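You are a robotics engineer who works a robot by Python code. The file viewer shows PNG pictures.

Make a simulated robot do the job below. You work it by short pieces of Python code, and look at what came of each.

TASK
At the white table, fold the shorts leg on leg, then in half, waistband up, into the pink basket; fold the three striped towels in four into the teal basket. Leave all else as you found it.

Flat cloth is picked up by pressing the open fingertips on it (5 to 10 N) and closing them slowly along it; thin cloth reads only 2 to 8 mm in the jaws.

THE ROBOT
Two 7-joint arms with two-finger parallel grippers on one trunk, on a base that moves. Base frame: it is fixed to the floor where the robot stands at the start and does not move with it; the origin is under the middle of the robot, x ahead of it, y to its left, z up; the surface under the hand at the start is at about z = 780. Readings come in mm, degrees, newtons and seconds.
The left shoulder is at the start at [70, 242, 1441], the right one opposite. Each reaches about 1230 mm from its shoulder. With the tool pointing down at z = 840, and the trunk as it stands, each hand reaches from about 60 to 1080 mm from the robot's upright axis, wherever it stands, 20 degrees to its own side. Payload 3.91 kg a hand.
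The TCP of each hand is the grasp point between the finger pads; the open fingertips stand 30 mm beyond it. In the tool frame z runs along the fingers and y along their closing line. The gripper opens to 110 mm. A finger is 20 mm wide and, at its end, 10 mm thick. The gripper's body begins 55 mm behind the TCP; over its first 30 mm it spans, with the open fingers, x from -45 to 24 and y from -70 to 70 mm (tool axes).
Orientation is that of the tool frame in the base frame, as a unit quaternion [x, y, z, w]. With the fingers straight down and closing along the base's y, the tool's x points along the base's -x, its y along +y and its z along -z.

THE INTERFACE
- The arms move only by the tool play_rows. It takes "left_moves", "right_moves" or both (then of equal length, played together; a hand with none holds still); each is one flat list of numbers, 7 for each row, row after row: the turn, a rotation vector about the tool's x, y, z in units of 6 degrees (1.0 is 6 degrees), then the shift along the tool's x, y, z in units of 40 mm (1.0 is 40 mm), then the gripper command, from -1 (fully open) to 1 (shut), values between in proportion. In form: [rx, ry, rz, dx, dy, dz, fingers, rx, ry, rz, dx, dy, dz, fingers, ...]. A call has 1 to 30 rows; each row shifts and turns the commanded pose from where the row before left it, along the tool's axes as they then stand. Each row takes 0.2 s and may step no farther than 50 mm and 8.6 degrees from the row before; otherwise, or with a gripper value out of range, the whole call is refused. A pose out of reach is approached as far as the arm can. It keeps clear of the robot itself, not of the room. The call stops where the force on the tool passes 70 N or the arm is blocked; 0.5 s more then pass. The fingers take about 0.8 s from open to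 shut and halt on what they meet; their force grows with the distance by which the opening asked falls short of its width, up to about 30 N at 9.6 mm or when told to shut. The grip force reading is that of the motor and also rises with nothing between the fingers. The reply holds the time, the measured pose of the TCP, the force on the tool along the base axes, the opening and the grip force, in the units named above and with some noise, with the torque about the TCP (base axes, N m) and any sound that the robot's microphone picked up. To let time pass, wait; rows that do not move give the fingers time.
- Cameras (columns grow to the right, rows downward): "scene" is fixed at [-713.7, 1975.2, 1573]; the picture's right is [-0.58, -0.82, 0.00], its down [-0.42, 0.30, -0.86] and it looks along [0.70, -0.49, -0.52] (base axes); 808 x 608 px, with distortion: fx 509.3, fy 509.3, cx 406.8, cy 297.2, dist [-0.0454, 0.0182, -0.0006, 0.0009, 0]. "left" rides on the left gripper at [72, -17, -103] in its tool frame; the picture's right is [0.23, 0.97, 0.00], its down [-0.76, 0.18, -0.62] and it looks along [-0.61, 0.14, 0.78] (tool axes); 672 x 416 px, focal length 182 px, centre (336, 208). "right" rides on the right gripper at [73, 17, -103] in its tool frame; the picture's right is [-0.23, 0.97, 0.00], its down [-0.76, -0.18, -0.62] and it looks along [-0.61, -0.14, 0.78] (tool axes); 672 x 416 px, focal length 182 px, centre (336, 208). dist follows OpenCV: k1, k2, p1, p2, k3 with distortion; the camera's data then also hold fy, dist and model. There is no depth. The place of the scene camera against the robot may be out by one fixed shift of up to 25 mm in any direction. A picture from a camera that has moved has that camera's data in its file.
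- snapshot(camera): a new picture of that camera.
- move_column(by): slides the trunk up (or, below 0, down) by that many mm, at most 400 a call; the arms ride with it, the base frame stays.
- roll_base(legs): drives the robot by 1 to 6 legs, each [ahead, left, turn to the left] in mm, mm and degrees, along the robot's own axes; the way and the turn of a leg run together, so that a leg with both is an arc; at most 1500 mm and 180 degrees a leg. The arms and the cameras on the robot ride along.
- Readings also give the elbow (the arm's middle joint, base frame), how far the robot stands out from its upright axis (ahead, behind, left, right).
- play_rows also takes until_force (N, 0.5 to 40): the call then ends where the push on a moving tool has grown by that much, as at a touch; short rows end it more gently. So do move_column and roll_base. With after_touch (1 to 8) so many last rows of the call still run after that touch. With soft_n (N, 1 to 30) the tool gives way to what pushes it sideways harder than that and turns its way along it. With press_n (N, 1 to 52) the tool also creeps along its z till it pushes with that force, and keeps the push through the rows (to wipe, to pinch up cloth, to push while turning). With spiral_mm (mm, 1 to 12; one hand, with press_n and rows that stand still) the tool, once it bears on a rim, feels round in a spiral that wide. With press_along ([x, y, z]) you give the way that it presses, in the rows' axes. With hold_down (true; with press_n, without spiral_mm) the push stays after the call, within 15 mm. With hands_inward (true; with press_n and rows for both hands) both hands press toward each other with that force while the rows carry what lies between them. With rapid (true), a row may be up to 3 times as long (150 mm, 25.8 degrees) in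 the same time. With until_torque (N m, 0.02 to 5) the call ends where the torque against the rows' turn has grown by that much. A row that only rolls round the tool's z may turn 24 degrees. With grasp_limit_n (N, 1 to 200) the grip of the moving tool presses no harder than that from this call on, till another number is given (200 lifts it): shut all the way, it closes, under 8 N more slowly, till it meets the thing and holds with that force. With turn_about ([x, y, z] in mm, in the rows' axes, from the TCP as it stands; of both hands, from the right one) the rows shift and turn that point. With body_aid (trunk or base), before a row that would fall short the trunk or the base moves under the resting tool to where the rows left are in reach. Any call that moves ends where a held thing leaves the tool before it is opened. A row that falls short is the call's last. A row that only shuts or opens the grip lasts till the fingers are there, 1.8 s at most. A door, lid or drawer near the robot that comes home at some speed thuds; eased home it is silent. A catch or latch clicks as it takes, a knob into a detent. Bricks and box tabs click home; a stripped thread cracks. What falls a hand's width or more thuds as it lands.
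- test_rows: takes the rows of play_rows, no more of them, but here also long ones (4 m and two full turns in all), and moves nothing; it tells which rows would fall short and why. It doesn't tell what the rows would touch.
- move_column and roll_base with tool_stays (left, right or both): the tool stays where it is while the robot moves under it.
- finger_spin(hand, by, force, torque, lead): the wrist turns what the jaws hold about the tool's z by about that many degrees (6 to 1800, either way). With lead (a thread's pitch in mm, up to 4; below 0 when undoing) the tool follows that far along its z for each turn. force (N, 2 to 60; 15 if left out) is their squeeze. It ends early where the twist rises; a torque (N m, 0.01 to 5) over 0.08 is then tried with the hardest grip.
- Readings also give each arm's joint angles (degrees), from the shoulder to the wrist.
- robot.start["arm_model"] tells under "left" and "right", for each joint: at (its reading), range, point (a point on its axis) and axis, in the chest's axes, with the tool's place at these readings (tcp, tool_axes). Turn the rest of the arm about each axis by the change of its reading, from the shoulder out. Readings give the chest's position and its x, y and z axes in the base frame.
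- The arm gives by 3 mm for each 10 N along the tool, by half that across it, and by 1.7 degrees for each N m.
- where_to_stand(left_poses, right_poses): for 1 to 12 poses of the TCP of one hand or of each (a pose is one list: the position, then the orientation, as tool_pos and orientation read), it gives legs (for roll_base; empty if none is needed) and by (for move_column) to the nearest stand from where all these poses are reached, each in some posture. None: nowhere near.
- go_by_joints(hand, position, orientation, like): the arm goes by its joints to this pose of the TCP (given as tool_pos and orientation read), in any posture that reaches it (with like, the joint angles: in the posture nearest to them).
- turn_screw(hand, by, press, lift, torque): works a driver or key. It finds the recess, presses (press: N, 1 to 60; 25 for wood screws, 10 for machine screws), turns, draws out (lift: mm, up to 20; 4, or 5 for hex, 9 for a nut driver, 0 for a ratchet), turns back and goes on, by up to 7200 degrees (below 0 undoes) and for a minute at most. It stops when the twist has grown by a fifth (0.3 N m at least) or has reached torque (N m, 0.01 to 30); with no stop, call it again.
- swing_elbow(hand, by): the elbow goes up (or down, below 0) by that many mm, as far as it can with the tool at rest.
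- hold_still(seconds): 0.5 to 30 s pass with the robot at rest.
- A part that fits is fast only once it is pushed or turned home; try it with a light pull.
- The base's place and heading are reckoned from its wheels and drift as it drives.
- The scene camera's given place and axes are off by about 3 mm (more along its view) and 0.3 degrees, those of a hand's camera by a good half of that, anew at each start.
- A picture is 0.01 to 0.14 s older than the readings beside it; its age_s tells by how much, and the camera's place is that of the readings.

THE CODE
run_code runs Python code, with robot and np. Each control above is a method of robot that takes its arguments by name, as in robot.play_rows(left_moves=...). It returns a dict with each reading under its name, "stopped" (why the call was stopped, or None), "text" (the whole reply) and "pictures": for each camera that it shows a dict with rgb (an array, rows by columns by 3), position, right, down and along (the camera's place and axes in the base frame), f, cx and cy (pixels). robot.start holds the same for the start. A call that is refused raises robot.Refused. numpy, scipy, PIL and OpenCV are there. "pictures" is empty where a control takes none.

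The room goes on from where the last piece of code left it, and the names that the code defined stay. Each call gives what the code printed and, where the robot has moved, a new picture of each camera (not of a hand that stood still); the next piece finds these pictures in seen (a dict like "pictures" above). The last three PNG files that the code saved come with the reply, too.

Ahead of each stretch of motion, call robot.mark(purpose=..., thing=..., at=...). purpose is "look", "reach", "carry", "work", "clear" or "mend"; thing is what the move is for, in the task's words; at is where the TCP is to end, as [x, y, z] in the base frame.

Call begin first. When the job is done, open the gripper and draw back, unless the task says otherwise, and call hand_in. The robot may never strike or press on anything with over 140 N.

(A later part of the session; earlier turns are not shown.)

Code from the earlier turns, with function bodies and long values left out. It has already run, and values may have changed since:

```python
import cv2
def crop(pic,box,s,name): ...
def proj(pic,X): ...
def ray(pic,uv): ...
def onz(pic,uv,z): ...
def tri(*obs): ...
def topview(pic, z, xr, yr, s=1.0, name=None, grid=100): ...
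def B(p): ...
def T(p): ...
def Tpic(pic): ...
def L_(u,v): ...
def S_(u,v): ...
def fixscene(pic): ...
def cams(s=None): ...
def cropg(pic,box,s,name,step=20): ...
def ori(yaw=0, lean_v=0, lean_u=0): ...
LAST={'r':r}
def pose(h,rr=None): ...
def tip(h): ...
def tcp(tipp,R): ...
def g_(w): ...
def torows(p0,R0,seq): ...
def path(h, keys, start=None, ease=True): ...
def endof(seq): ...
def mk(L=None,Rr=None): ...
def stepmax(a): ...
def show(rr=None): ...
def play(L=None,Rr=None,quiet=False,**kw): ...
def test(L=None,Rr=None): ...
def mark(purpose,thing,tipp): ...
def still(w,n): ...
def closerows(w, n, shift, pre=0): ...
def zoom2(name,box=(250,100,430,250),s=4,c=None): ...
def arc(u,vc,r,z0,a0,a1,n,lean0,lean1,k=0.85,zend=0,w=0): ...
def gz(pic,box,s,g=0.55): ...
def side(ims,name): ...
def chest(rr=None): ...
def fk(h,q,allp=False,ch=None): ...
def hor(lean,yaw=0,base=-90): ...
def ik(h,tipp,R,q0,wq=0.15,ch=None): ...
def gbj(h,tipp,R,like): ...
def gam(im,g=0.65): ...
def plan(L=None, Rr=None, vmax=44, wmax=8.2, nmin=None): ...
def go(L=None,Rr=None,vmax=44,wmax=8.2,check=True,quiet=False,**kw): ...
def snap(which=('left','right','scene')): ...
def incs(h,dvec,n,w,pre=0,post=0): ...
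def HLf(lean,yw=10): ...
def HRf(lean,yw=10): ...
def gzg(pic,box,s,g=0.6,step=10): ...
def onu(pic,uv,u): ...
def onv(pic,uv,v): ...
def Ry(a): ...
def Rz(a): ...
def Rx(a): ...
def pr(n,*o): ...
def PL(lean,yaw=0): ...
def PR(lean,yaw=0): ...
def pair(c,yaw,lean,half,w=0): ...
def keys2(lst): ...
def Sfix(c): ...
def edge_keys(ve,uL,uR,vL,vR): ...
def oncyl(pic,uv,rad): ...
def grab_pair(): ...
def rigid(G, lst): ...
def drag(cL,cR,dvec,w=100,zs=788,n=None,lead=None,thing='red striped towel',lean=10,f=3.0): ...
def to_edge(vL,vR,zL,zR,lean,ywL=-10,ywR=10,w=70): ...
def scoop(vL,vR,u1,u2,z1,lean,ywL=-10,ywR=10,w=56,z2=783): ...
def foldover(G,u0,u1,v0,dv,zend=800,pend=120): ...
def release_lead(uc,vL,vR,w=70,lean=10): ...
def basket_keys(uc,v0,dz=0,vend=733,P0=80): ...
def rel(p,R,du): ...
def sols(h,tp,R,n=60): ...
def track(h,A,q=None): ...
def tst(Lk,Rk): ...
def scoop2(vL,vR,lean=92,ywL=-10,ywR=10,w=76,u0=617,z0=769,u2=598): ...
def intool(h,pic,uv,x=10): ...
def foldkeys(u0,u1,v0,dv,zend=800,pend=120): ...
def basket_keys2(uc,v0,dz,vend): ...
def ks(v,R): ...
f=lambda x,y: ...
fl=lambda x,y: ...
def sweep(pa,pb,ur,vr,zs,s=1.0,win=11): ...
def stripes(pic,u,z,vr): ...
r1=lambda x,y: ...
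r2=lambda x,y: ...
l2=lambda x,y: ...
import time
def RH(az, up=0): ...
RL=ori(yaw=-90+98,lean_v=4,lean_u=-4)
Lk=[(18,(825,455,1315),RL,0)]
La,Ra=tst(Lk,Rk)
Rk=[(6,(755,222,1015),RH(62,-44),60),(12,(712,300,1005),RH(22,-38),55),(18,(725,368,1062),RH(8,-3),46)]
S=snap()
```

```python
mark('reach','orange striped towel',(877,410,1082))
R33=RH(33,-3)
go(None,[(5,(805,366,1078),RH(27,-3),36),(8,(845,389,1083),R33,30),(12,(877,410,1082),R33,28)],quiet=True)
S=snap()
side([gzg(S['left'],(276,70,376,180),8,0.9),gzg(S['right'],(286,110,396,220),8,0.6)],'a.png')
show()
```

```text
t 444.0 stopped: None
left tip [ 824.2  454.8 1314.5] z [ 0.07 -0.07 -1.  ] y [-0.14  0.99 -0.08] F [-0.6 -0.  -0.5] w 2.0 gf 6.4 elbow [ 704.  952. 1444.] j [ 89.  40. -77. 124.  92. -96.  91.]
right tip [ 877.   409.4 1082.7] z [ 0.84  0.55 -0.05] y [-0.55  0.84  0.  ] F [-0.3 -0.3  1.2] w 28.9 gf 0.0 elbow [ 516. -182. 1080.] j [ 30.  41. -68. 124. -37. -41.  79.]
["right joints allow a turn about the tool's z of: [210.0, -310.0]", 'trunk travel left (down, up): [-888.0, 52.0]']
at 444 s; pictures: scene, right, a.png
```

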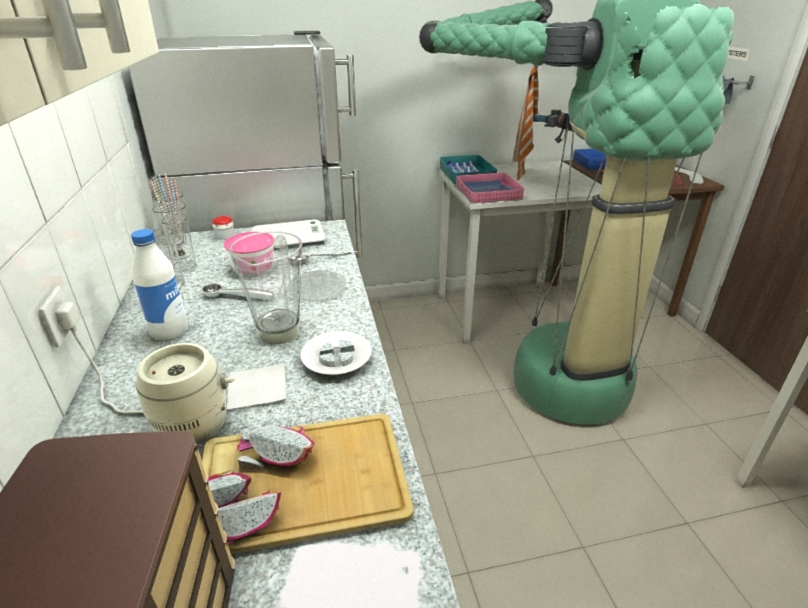

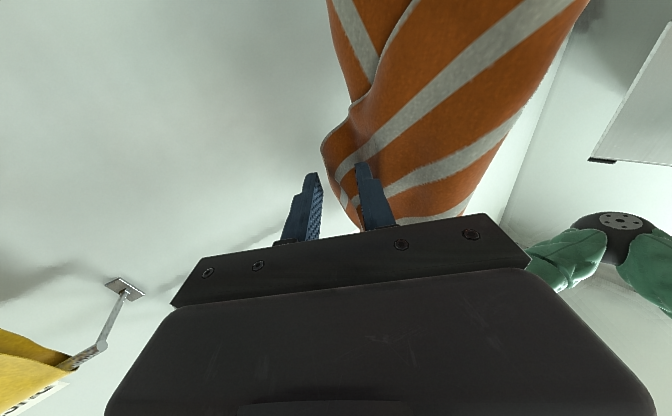

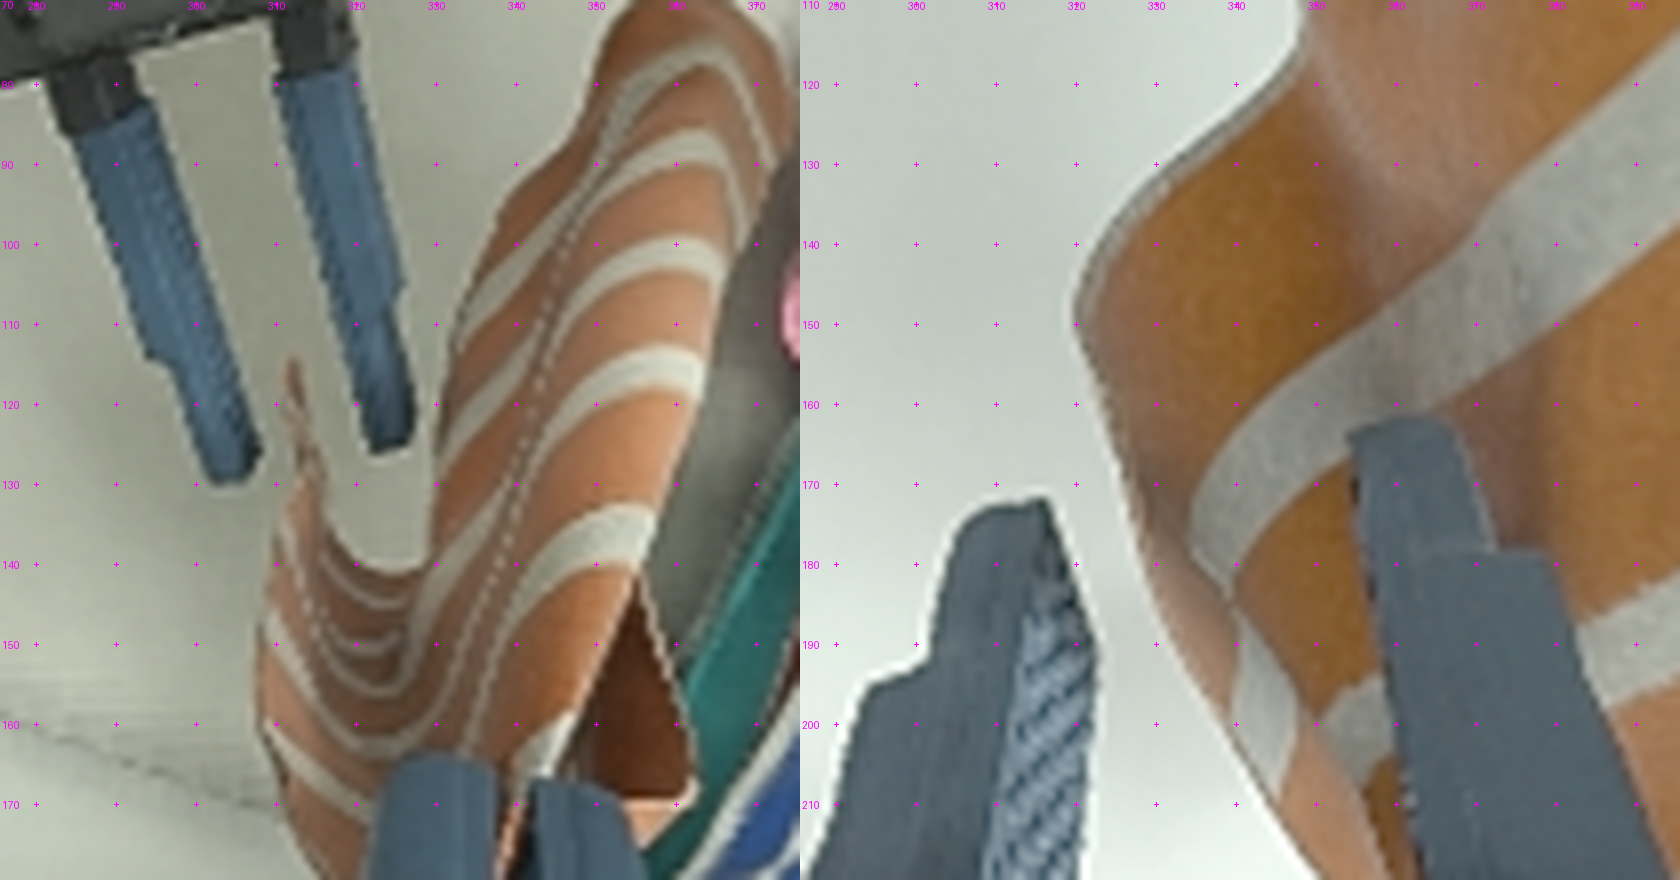

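```python
go(None,[(3,(877,409,1082),R33,6),(4,(877,409,1082),R33,0),(7,(877,409,1082),R33,0)])
if LAST['r']['right_grip_width']>1:
    mark('work','orange striped towel',(815,410,1280))
    (pL,RLf,_),(pR,RRf,_)=pair((815,410,1280),-45,0,127)
    Lk=[(7,(845,465,1312),PL(0,52),0),(14,(880,485,1298),PL(0,-2),0),(21,pL,RLf,0)]
    Rk=[(7,(850,365,1130),RH(40,-35),0),(14,(785,325,1215),RH(45,-68),0),(21,pR,RRf,0)]
    go(Lk,Rk)
S=snap()
side([gz(S['left'],(136,0,536,300),2,0.8),gz(S['right'],(136,0,536,300),2,0.8)],'a.png')
side([gz(S['scene'],(480,50,600,210),6,0.8)],'b.png')
```

```text
t 446.0 stopped: None
left tip [ 824.4  455.  1314.4] z [ 0.07 -0.07 -1.  ] y [-0.14  0.99 -0.08] F [-0.7 -0.1 -0.3] w 2.0 gf 6.4 elbow [ 704.  952. 1444.] j [ 89.  40. -77. 124.  92. -96.  91.]
right tip [ 877.6  408.8 1082. ] z [ 0.84  0.55 -0.05] y [-0.55  0.84  0.  ] F [ 0.2 -0.6  1.4] w 2.0 gf 29.9 elbow [ 516. -182. 1079.] j [ 30.  41. -68. 124. -37. -41.  79.]
["right joints allow a turn about the tool's z of: [210.0, -310.0]", 'trunk travel left (down, up): [-888.0, 52.0]']
t 451.0 stopped: None
left tip [ 904.8  500.2 1280.2] z [-0. -0. -1.] y [ 0.71 -0.71 -0.  ] F [-1.  -0.3  0.3] w 2.0 gf 6.3 elbow [ 701.  954. 1418.] j [  86.   40.  -77.  113.   90. -100.  -63.]
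right tip [ 723.9  320.9 1279. ] z [ 0.01 -0.   -1.  ] y [-0.7   0.71 -0.01] F [-0.1  0.2  0.9] w 2.0 gf 30.4 elbow [ 717. -176. 1439.] j [ 88.  41. -80. 135.  95. -97.  51.]
["left joints allow a turn about the tool's z of: [100.0, -230.0]", "right joints allow a turn about the tool's z of: [120.0, -220.0]", 'trunk travel left (down, up): [-888.0, 52.0]']
at 451 s; pictures: scene, right, left, a.png, b.png
```

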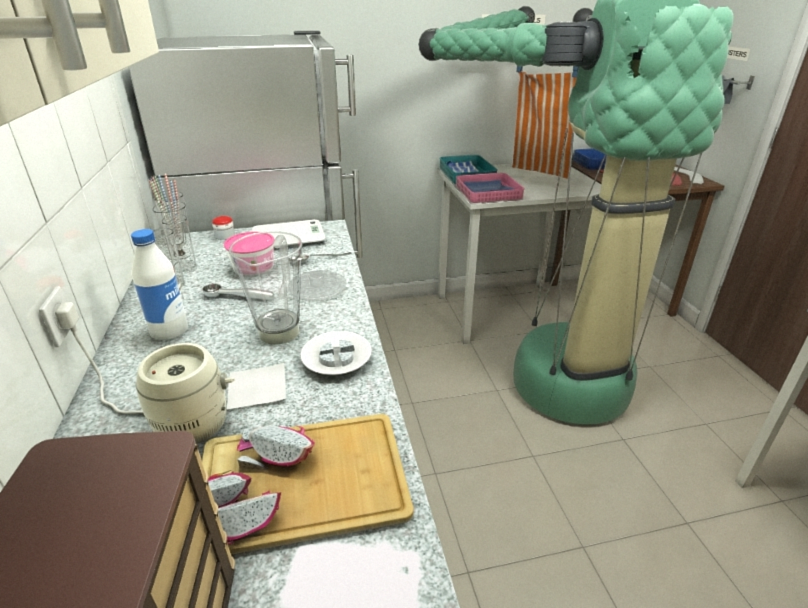

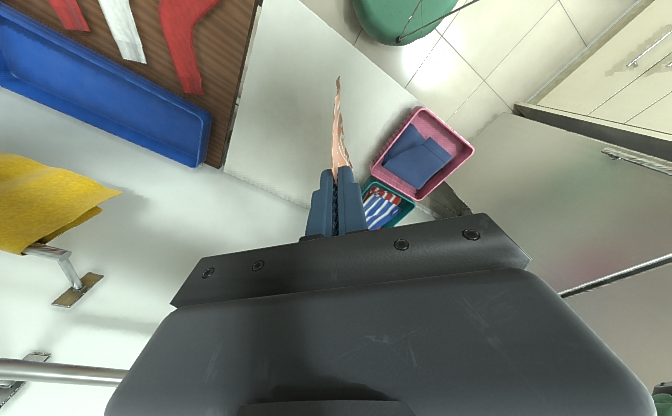

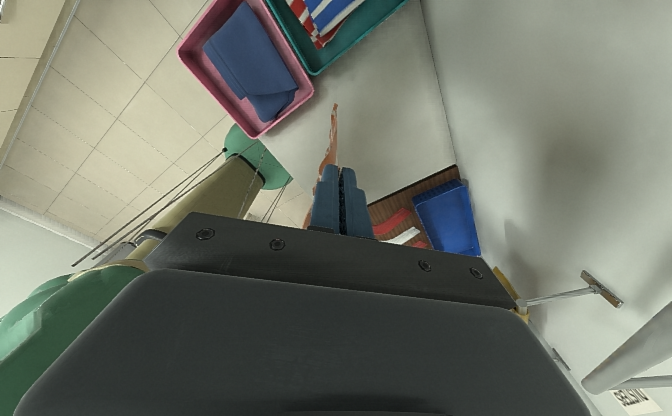

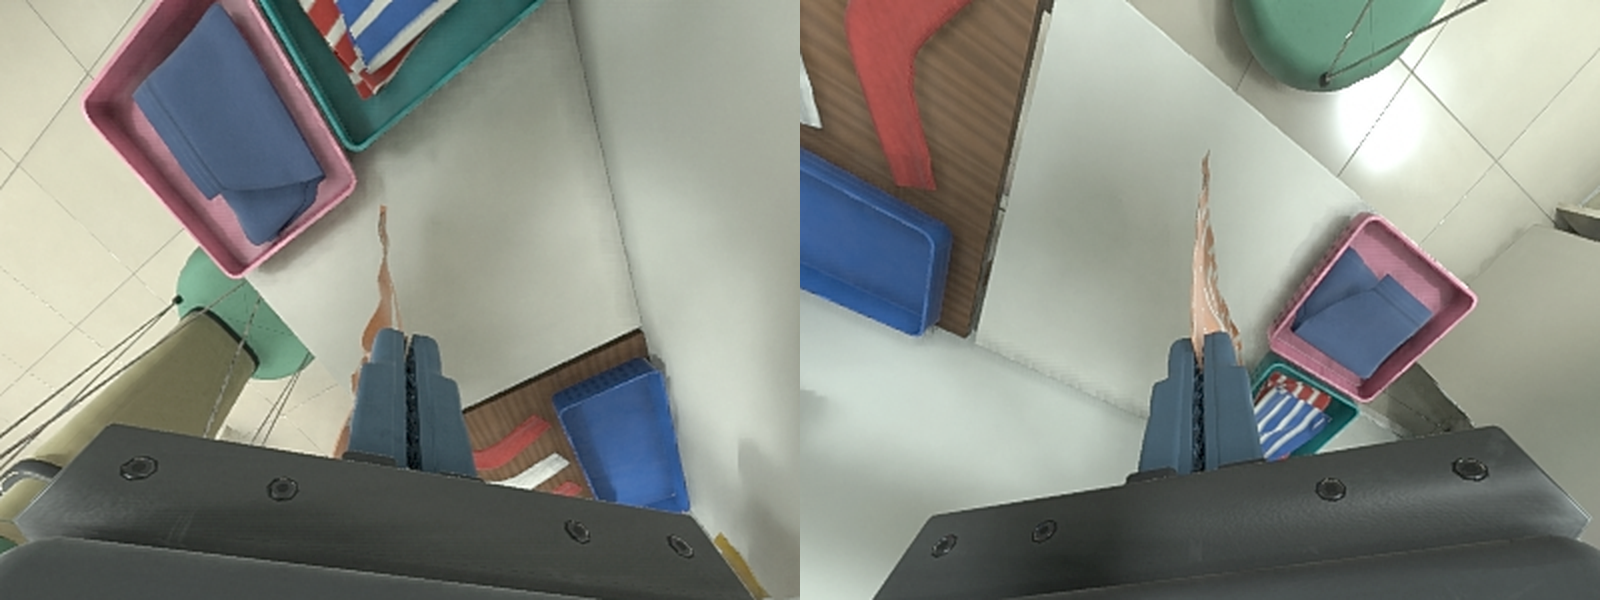

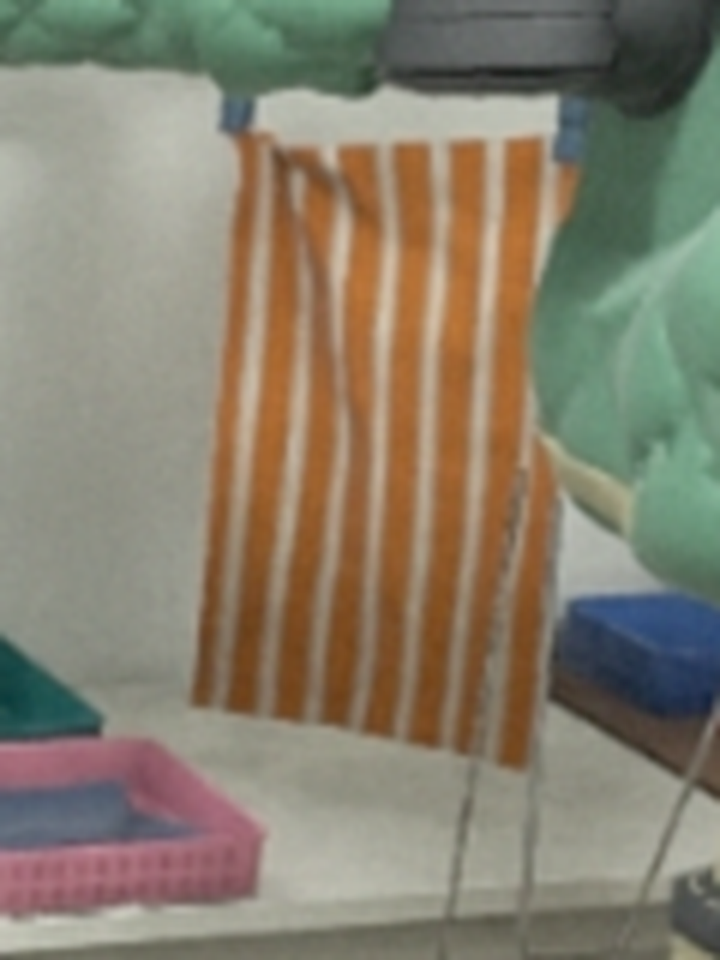

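```python
time.sleep(2)
S=snap()
side([gzg(S['left'],(310,90,370,200),9,0.7),gzg(S['right'],(310,65,370,200),7,0.7)],'a.png')
side([gzg(S['scene'],(508,60,548,95),16,0.8),gzg(S['scene'],(505,155,580,190),12,0.8)],'b.png')
for h in ('left','right'): print(proj(S['scene'],tip(h)))
```

```text
[521.10562746  72.3391005 ]
[577.0265341   77.33104367]
at 454 s; pictures: a.png, b.png
```

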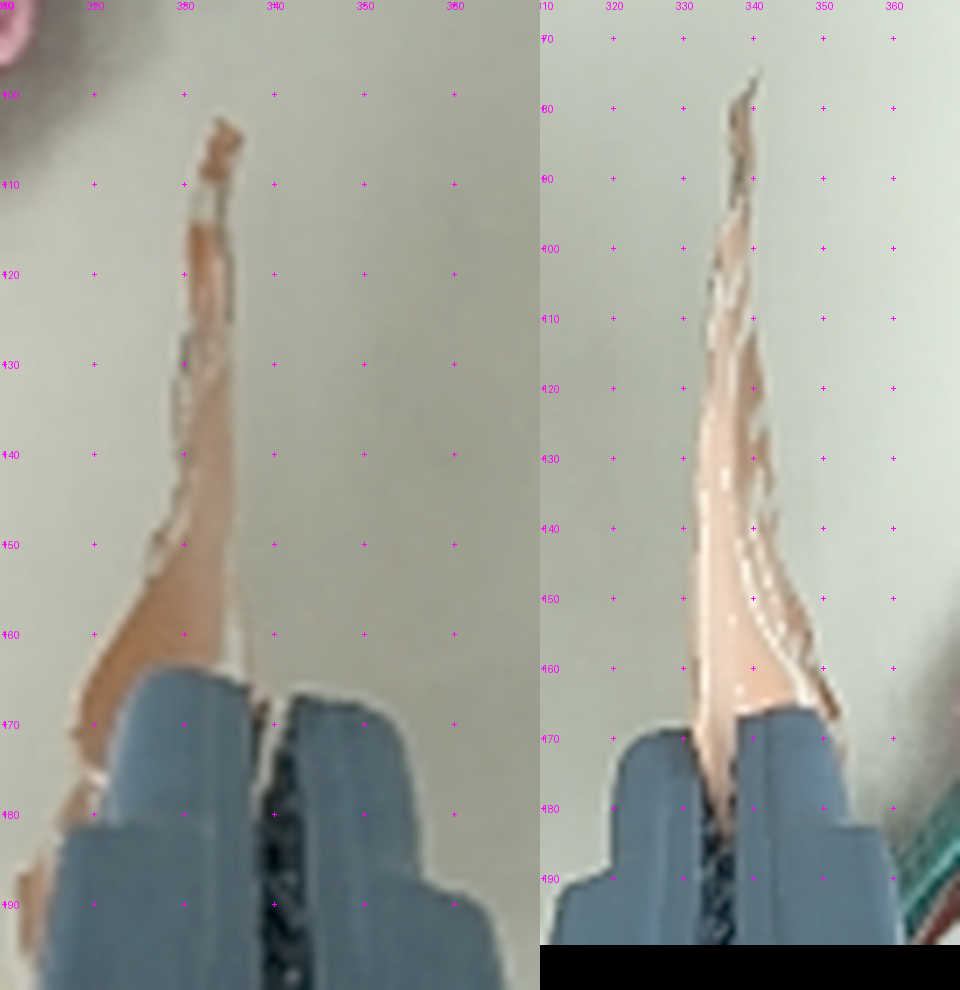

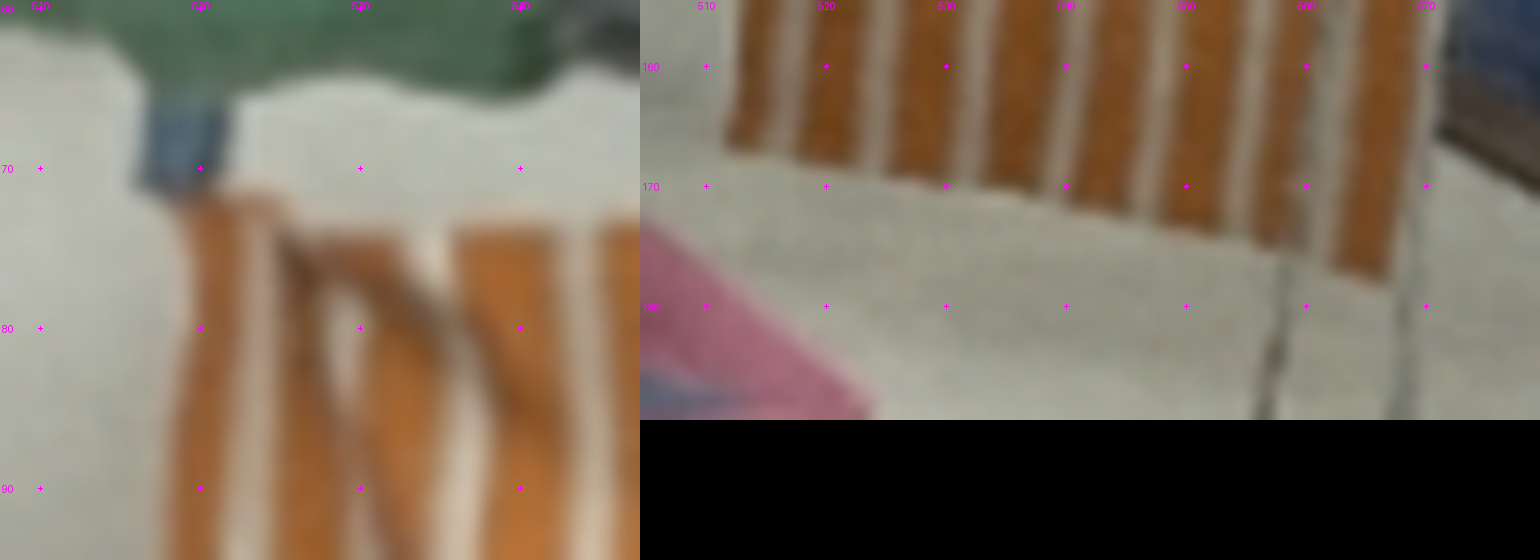

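```python
a=pr('tail L',(S['left'],(334.5,103)),(S['scene'],(511.6,167.2)))
b=pr('tail R',(S['right'],(340.5,75.5)),(S['scene'],(567.8,178.6)))
pl,pr_=tip('left'),tip('right');ax=(pl-pr_)/np.linalg.norm(pl-pr_);nrm=np.cross(ax,[0,0,1]);c0=(pl+pr_)/2
def onplane(pic,uv):
    d=ray(pic,uv);s=((c0-pic['position'])@nrm)/(d@nrm);X=pic['position']+s*d;return np.array([(X-c0)@ax,X[2]]).round(1)
for n,pic,uv in (('tailL',S['scene'],(511.6,167.2)),('tailR',S['scene'],(567.8,178.6)),('left tip',S['scene'],(518.6,71.6)),('side edge top',S['scene'],(519.5,77)),('hem',S['scene'],(534,73.5))): print(n,onplane(pic,uv))
print((a-c0)@ax,(b-c0)@ax,np.linalg.norm(a-b))
for z in (825,840): print((onz(S['left'],(334.5,103),z)-c0)@ax,(onz(S['right'],(340.5,75.5),z)-c0)@ax)
# stripes along the top and the bottom
for y0,y1 in ((76,78),(160,172)):
    xs=np.arange(505,580,0.25);ys=y0+(xs-511)*(y1-y0)/60
    c=cv2.remap(S['scene']['rgb'],xs[None].astype(np.float32),ys[None].astype(np.float32),cv2.INTER_LINEAR)[0].astype(float);k=c[:,2]/(c[:,0]+1)
    from scipy.signal import find_peaks
    print([onplane(S['scene'],(xs[i],ys[i]))[0] for i in find_peaks(k,prominence=0.2)[0]])
```

```text
tail L [895.6 497.2 845.4] 2.1
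tail R [681.5 308.  841.7] 1.6
tailL [123.7 842.7]
tailR [-159.6  835.1]
left tip [ 139.6 1282.2]
side edge top [ 132.6 1259.8]
hem [  66.3 1279.6]
116.69162785441291 -168.5798379443439 285.7463241790132
108.81814766255613 -171.3039275617244
111.12227339226742 -172.02527242267263
[np.float64(111.5), np.float64(59.9), np.float64(18.4), np.float64(-22.4), np.float64(-62.4), np.float64(-101.9)]
[np.float64(99.4), np.float64(63.1), np.float64(22.2), np.float64(-18.1), np.float64(-53.0), np.float64(-92.3), np.float64(-121.4)]
at 454 s; pictures: none, as the robot has not moved
```

```python
mark('carry','orange striped towel',(750,505,1242))
Lk,Rk=keys2([(6,(785,462,1262),-68,0,133,0),(13,(750,505,1242),-90,0,136,0)])
go(Lk,Rk)
time.sleep(2)
S=snap()
side([gzg(S['left'],(310,85,370,200),9,0.7),gzg(S['right'],(310,65,370,200),7,0.7)],'a.png')
side([gzg(S['scene'],(500,150,560,210),12,0.8),gzg(S['scene'],(505,65,565,125),12,0.8)],'b.png')
```

```text
t 457.1 stopped: None
left tip [ 885.   506.4 1241.5] z [ 0. -0. -1.] y [-0. -1.  0.] F [-4.  -0.2  0.2] w 2.0 gf 6.6 elbow [ 691.  966. 1401.] j [  83.   41.  -79.  116.   87.  -98. -107.]
right tip [ 613.4  506.2 1242.9] z [-0. -0. -1.] y [-0.01  1.   -0.  ] F [ 3.3 -0.4  0.5] w 2.0 gf 30.5 elbow [ 814.   53. 1431.] j [ 88.  15. -86. 133.  91. -94. 119.]
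["left joints allow a turn about the tool's z of: [60.0, -280.0]", "right joints allow a turn about the tool's z of: [50.0, -290.0]", 'trunk travel left (down, up): [-888.0, 52.0]']
at 459 s; pictures: scene, right, left, a.png, b.png
```

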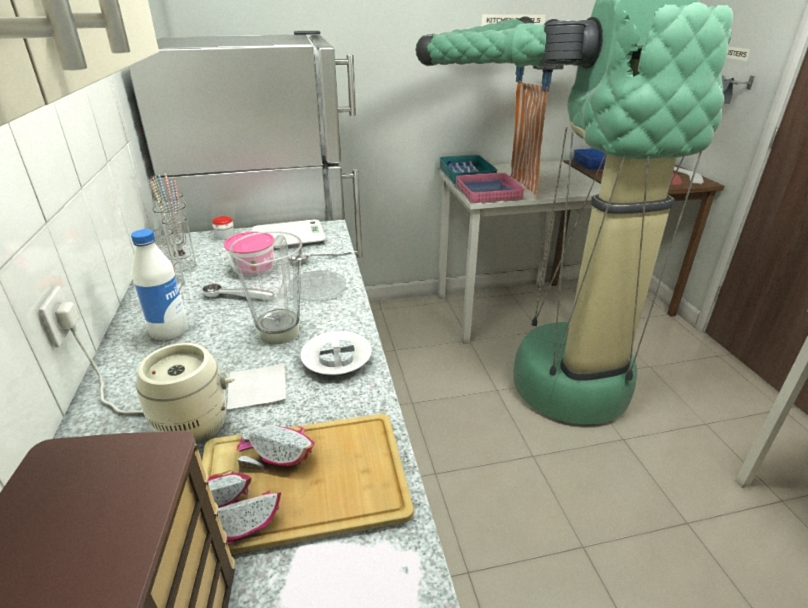

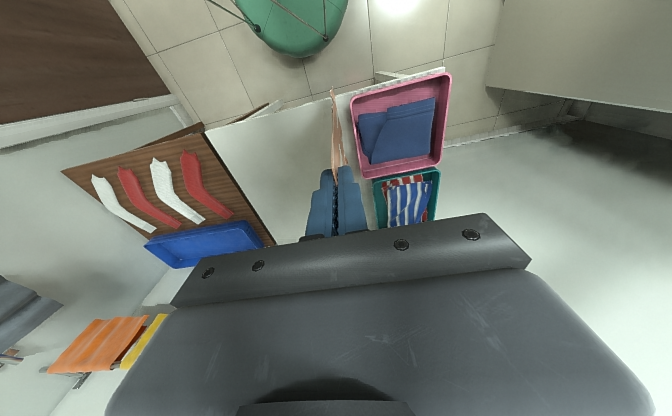

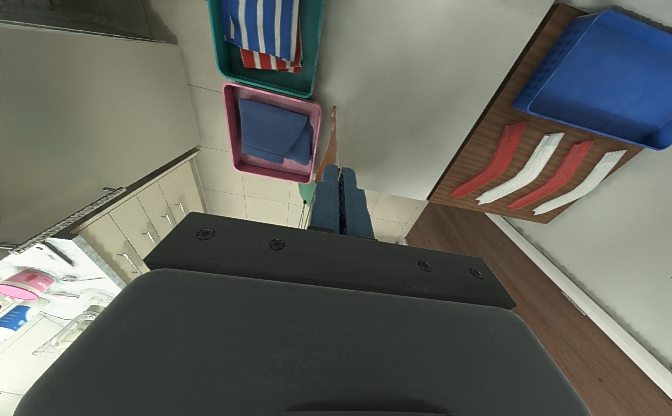

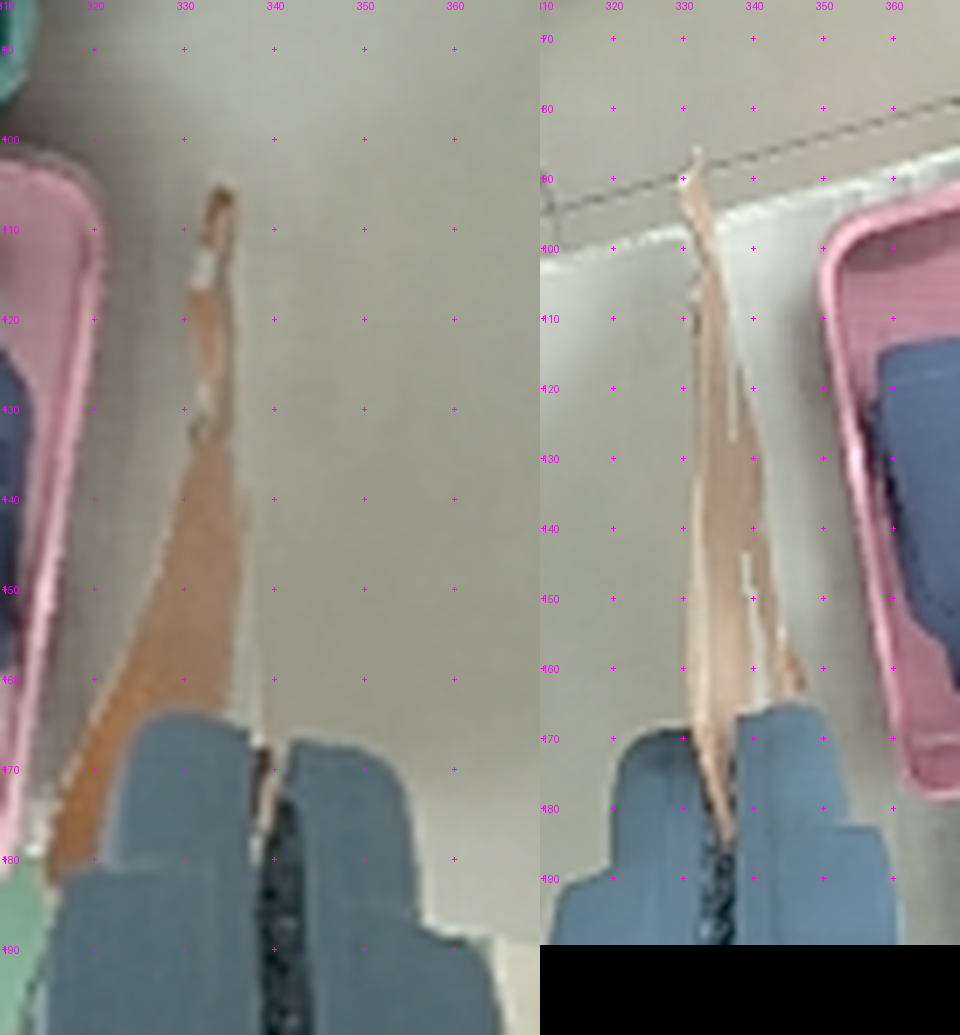

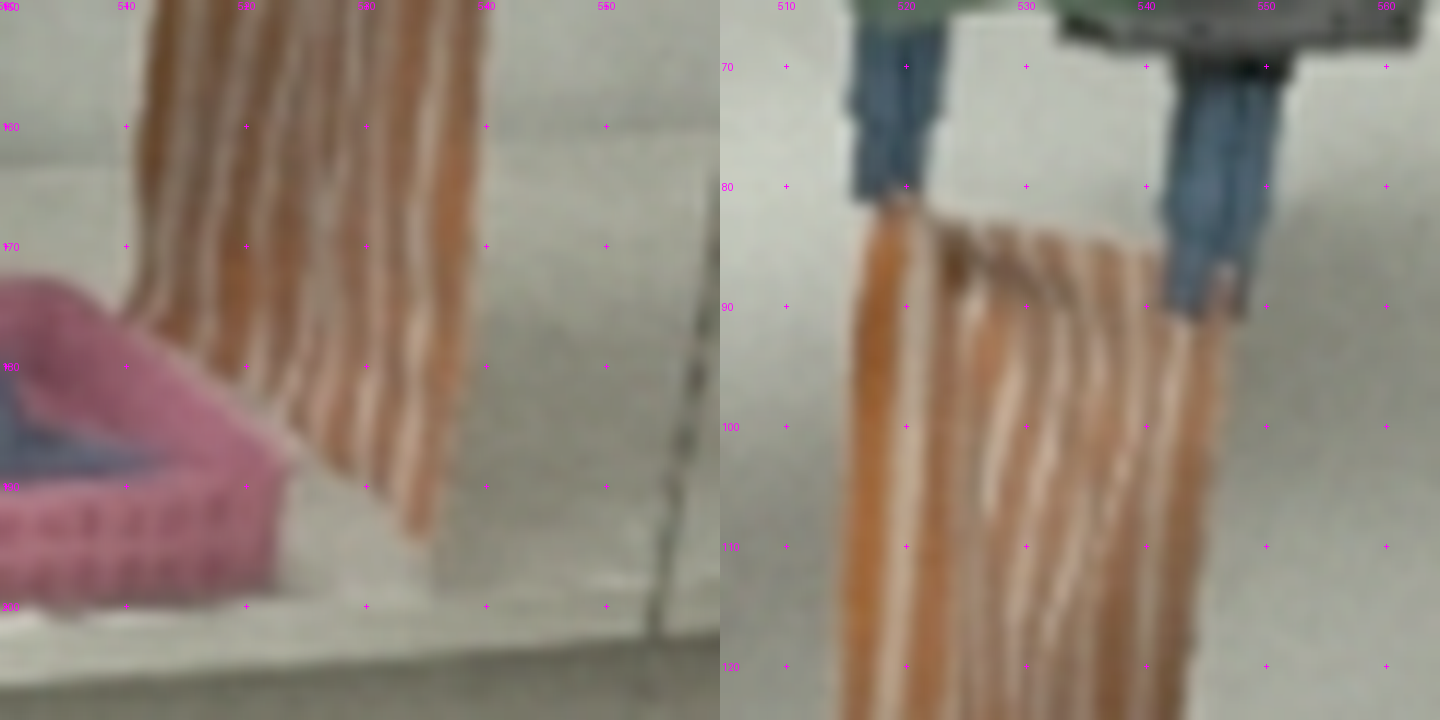

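```python
pr('near tail corner',(S['right'],(332,86)),(S['scene'],(535,195.3)))
pr('far tail corner',(S['left'],(334,105)),(S['scene'],(509.3,176)))
for z in (800,810): print(onz(S['left'],(334,105),z).round(1),onz(S['right'],(332,86),z).round(1))
```

```text
near tail corner [587.5 508.6 808.8] 3.1
far tail corner [872.  513.5 809.1] 2.0
[867.9 507.1 800. ] [584.1 500.7 800. ]
[869.4 507.3 810. ] [583.4 501.1 810. ]
at 459 s; pictures: none, as the robot has not moved
```

```python
mark('work','orange striped towel',(752,205,982))
uc=752;hf=131
Lk,Rk=keys2([(3,(uc,490,1226),-90,4,hf,0),(10,(uc,418,1203),-90,12,hf,0),(13,(uc,376,1174),-90,18,hf,0),(16,(uc,317,1111),-90,22,hf,0),(20,(uc,250,1037),-90,22,hf,0),(24,(uc,205,982),-90,22,hf,0)])
go(Lk,Rk)
S=snap()
side([gz(S['scene'],(480,90,620,220),7,0.8)],'b.png')
side([topview(S['left'],782,(560,920),(180,540),2.2,grid=50),topview(S['right'],782,(560,920),(180,540),2.2,grid=50)],'c.png')
```

```text
t 464.8 stopped: None
left tip [885.7 204.2 981.6] z [ 0.   -0.37 -0.93] y [ 0.01 -0.93  0.37] F [-1.2  0.1 -0.1] w 2.0 gf 5.9 elbow [ 736.  769. 1209.] j [  63.   18.  -85.   98.   68.  -68. -102.]
right tip [619.2 205.  980.3] z [-0.01 -0.37 -0.93] y [ 0.    0.93 -0.37] F [ 0.4 -0.3  0.5] w 2.0 gf 30.8 elbow [ 706. -177. 1350.] j [  79.   41. -119.  138.   62.  -94.  105.]
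["left joints allow a turn about the tool's z of: [70.0, -310.0]", "right joints allow a turn about the tool's z of: [80.0, -280.0]", 'trunk travel left (down, up): [-893.0, 47.0]']
at 465 s; pictures: scene, right, left, b.png, c.png
```

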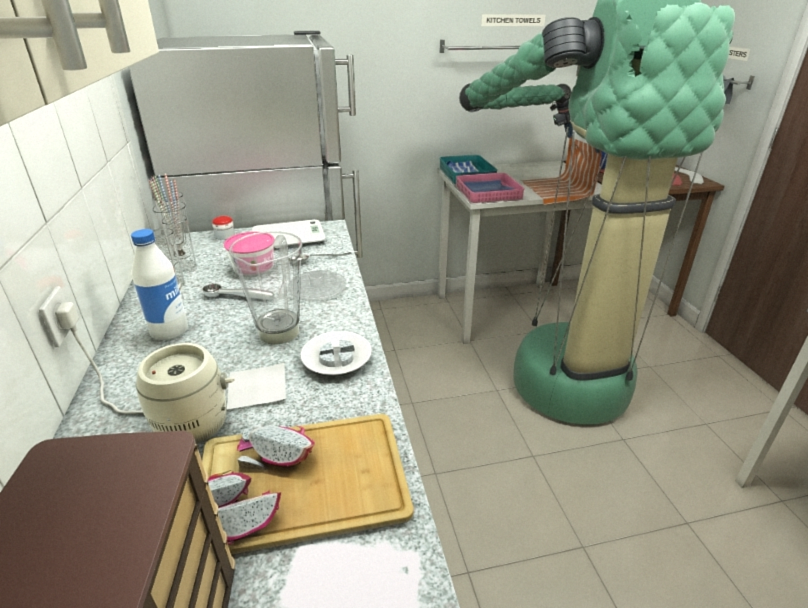

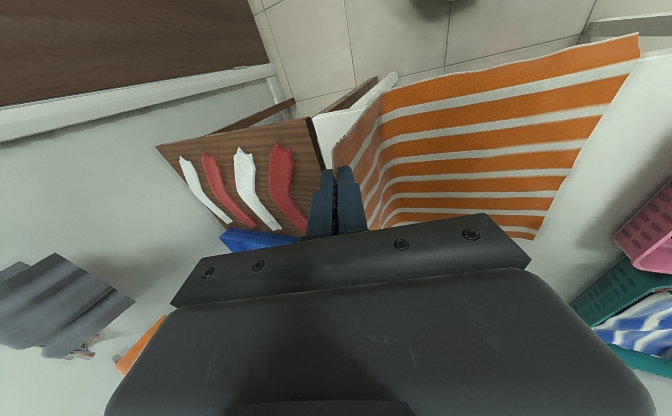

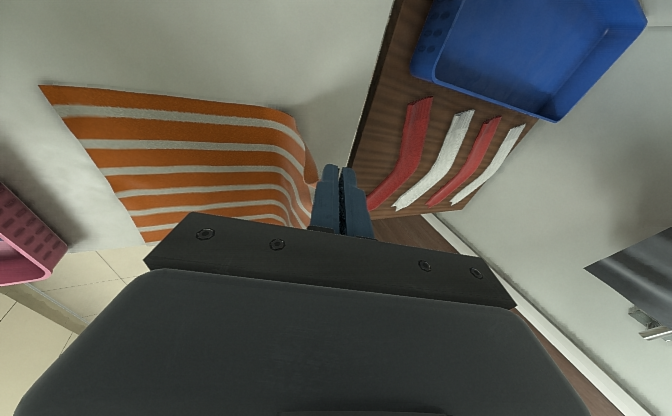

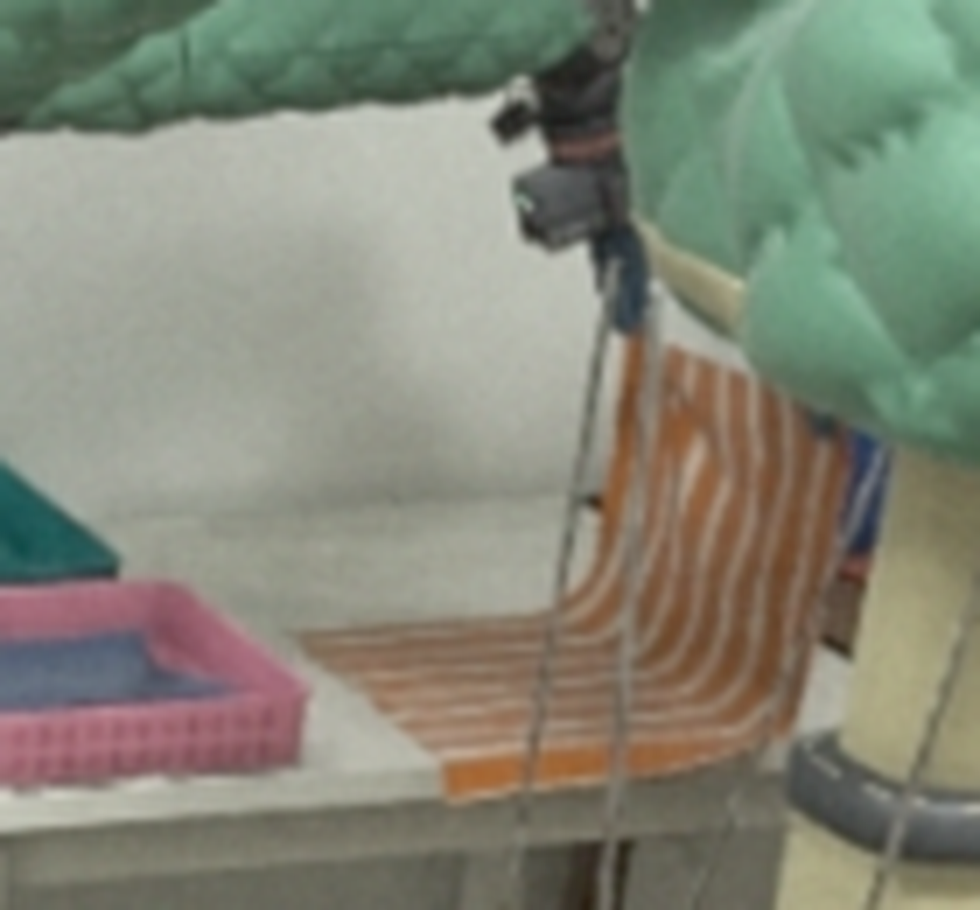

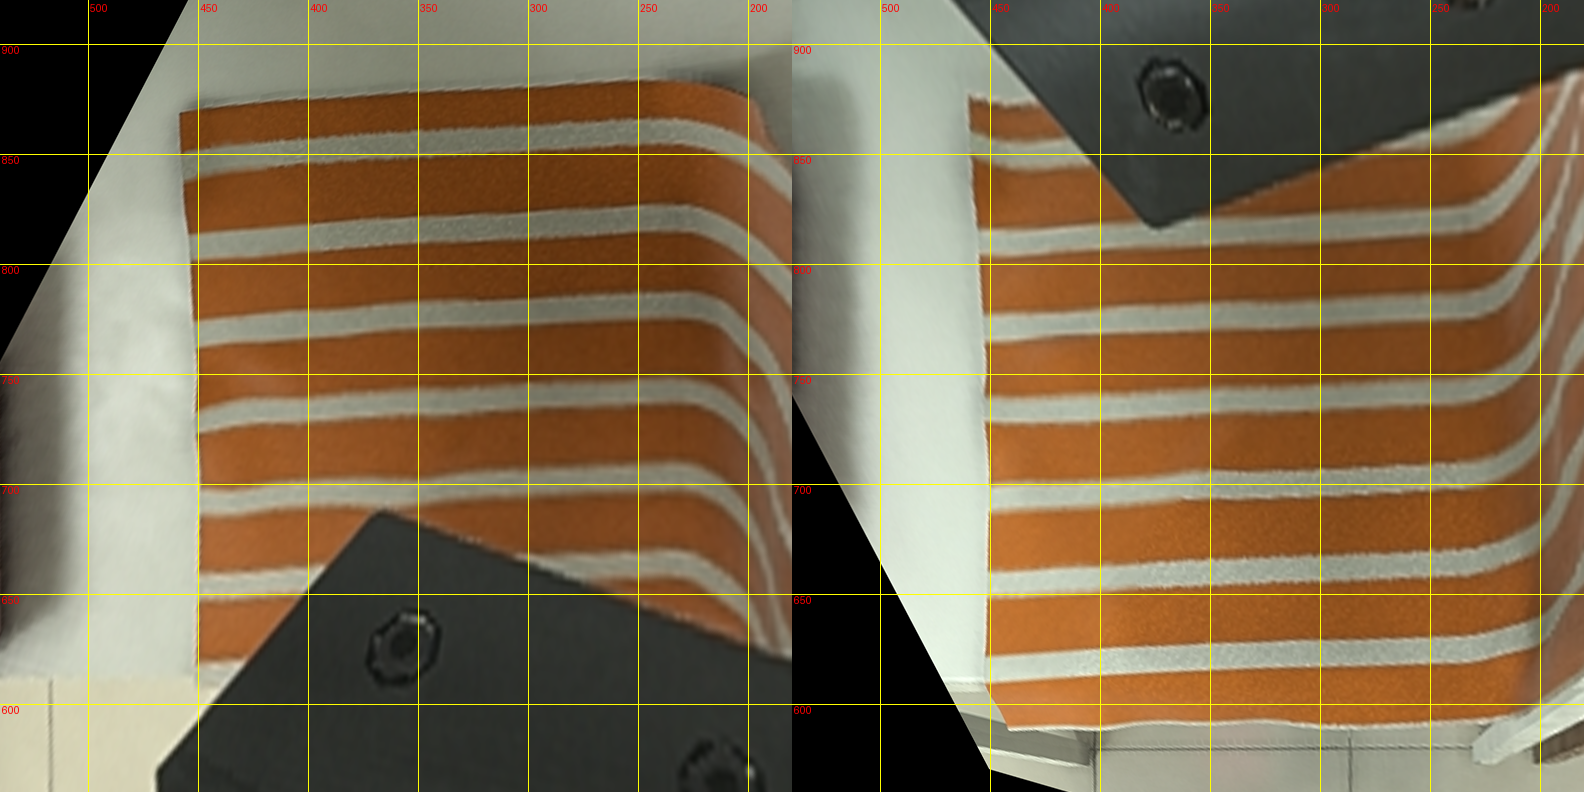

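```python
mark('work','orange striped towel',(734.5,428,797))
hf=132
Lk,Rk=keys2([(4,(749,243,982),-90,22,hf,0),(8,(743,310,944),-90,22,hf,0),(12,(738,375,877),-89.5,22,hf,0),(16,(735,415,821),-89.2,22,hf,0),(19,(734.5,428,797),-89,22,hf,0)])
go(Lk,Rk)
S=snap()
side([gz(S['left'],(236,80,536,280),3,0.7),gz(S['right'],(136,80,436,280),3,0.7)],'a.png')
side([topview(S['left'],784,(560,920),(180,540),2.2,grid=50),topview(S['right'],784,(560,920),(180,540),2.2,grid=50)],'c.png')
```

```text
t 469.7 stopped: None
left tip [867.1 430.3 796.8] z [ 0.   -0.37 -0.93] y [ 0.02 -0.93  0.37] F [-0.8  0.2  0. ] w 2.0 gf 6.0 elbow [ 624.  925. 1164.] j [  52.   36.  -88.   97.   67.  -54. -120.]
right tip [603.3 425.4 796.5] z [ 0.01 -0.38 -0.93] y [-0.01  0.93 -0.38] F [ 0.2 -0.4  0.9] w 2.0 gf 29.7 elbow [ 750.   70. 1190.] j [  63.   12. -119.  111.   59.  -92.  112.]
["left joints allow a turn about the tool's z of: [50.0, -330.0]", "right joints allow a turn about the tool's z of: [80.0, -290.0]", 'trunk travel left (down, up): [-893.0, 47.0]']
at 470 s; pictures: scene, right, left, a.png, c.png
```

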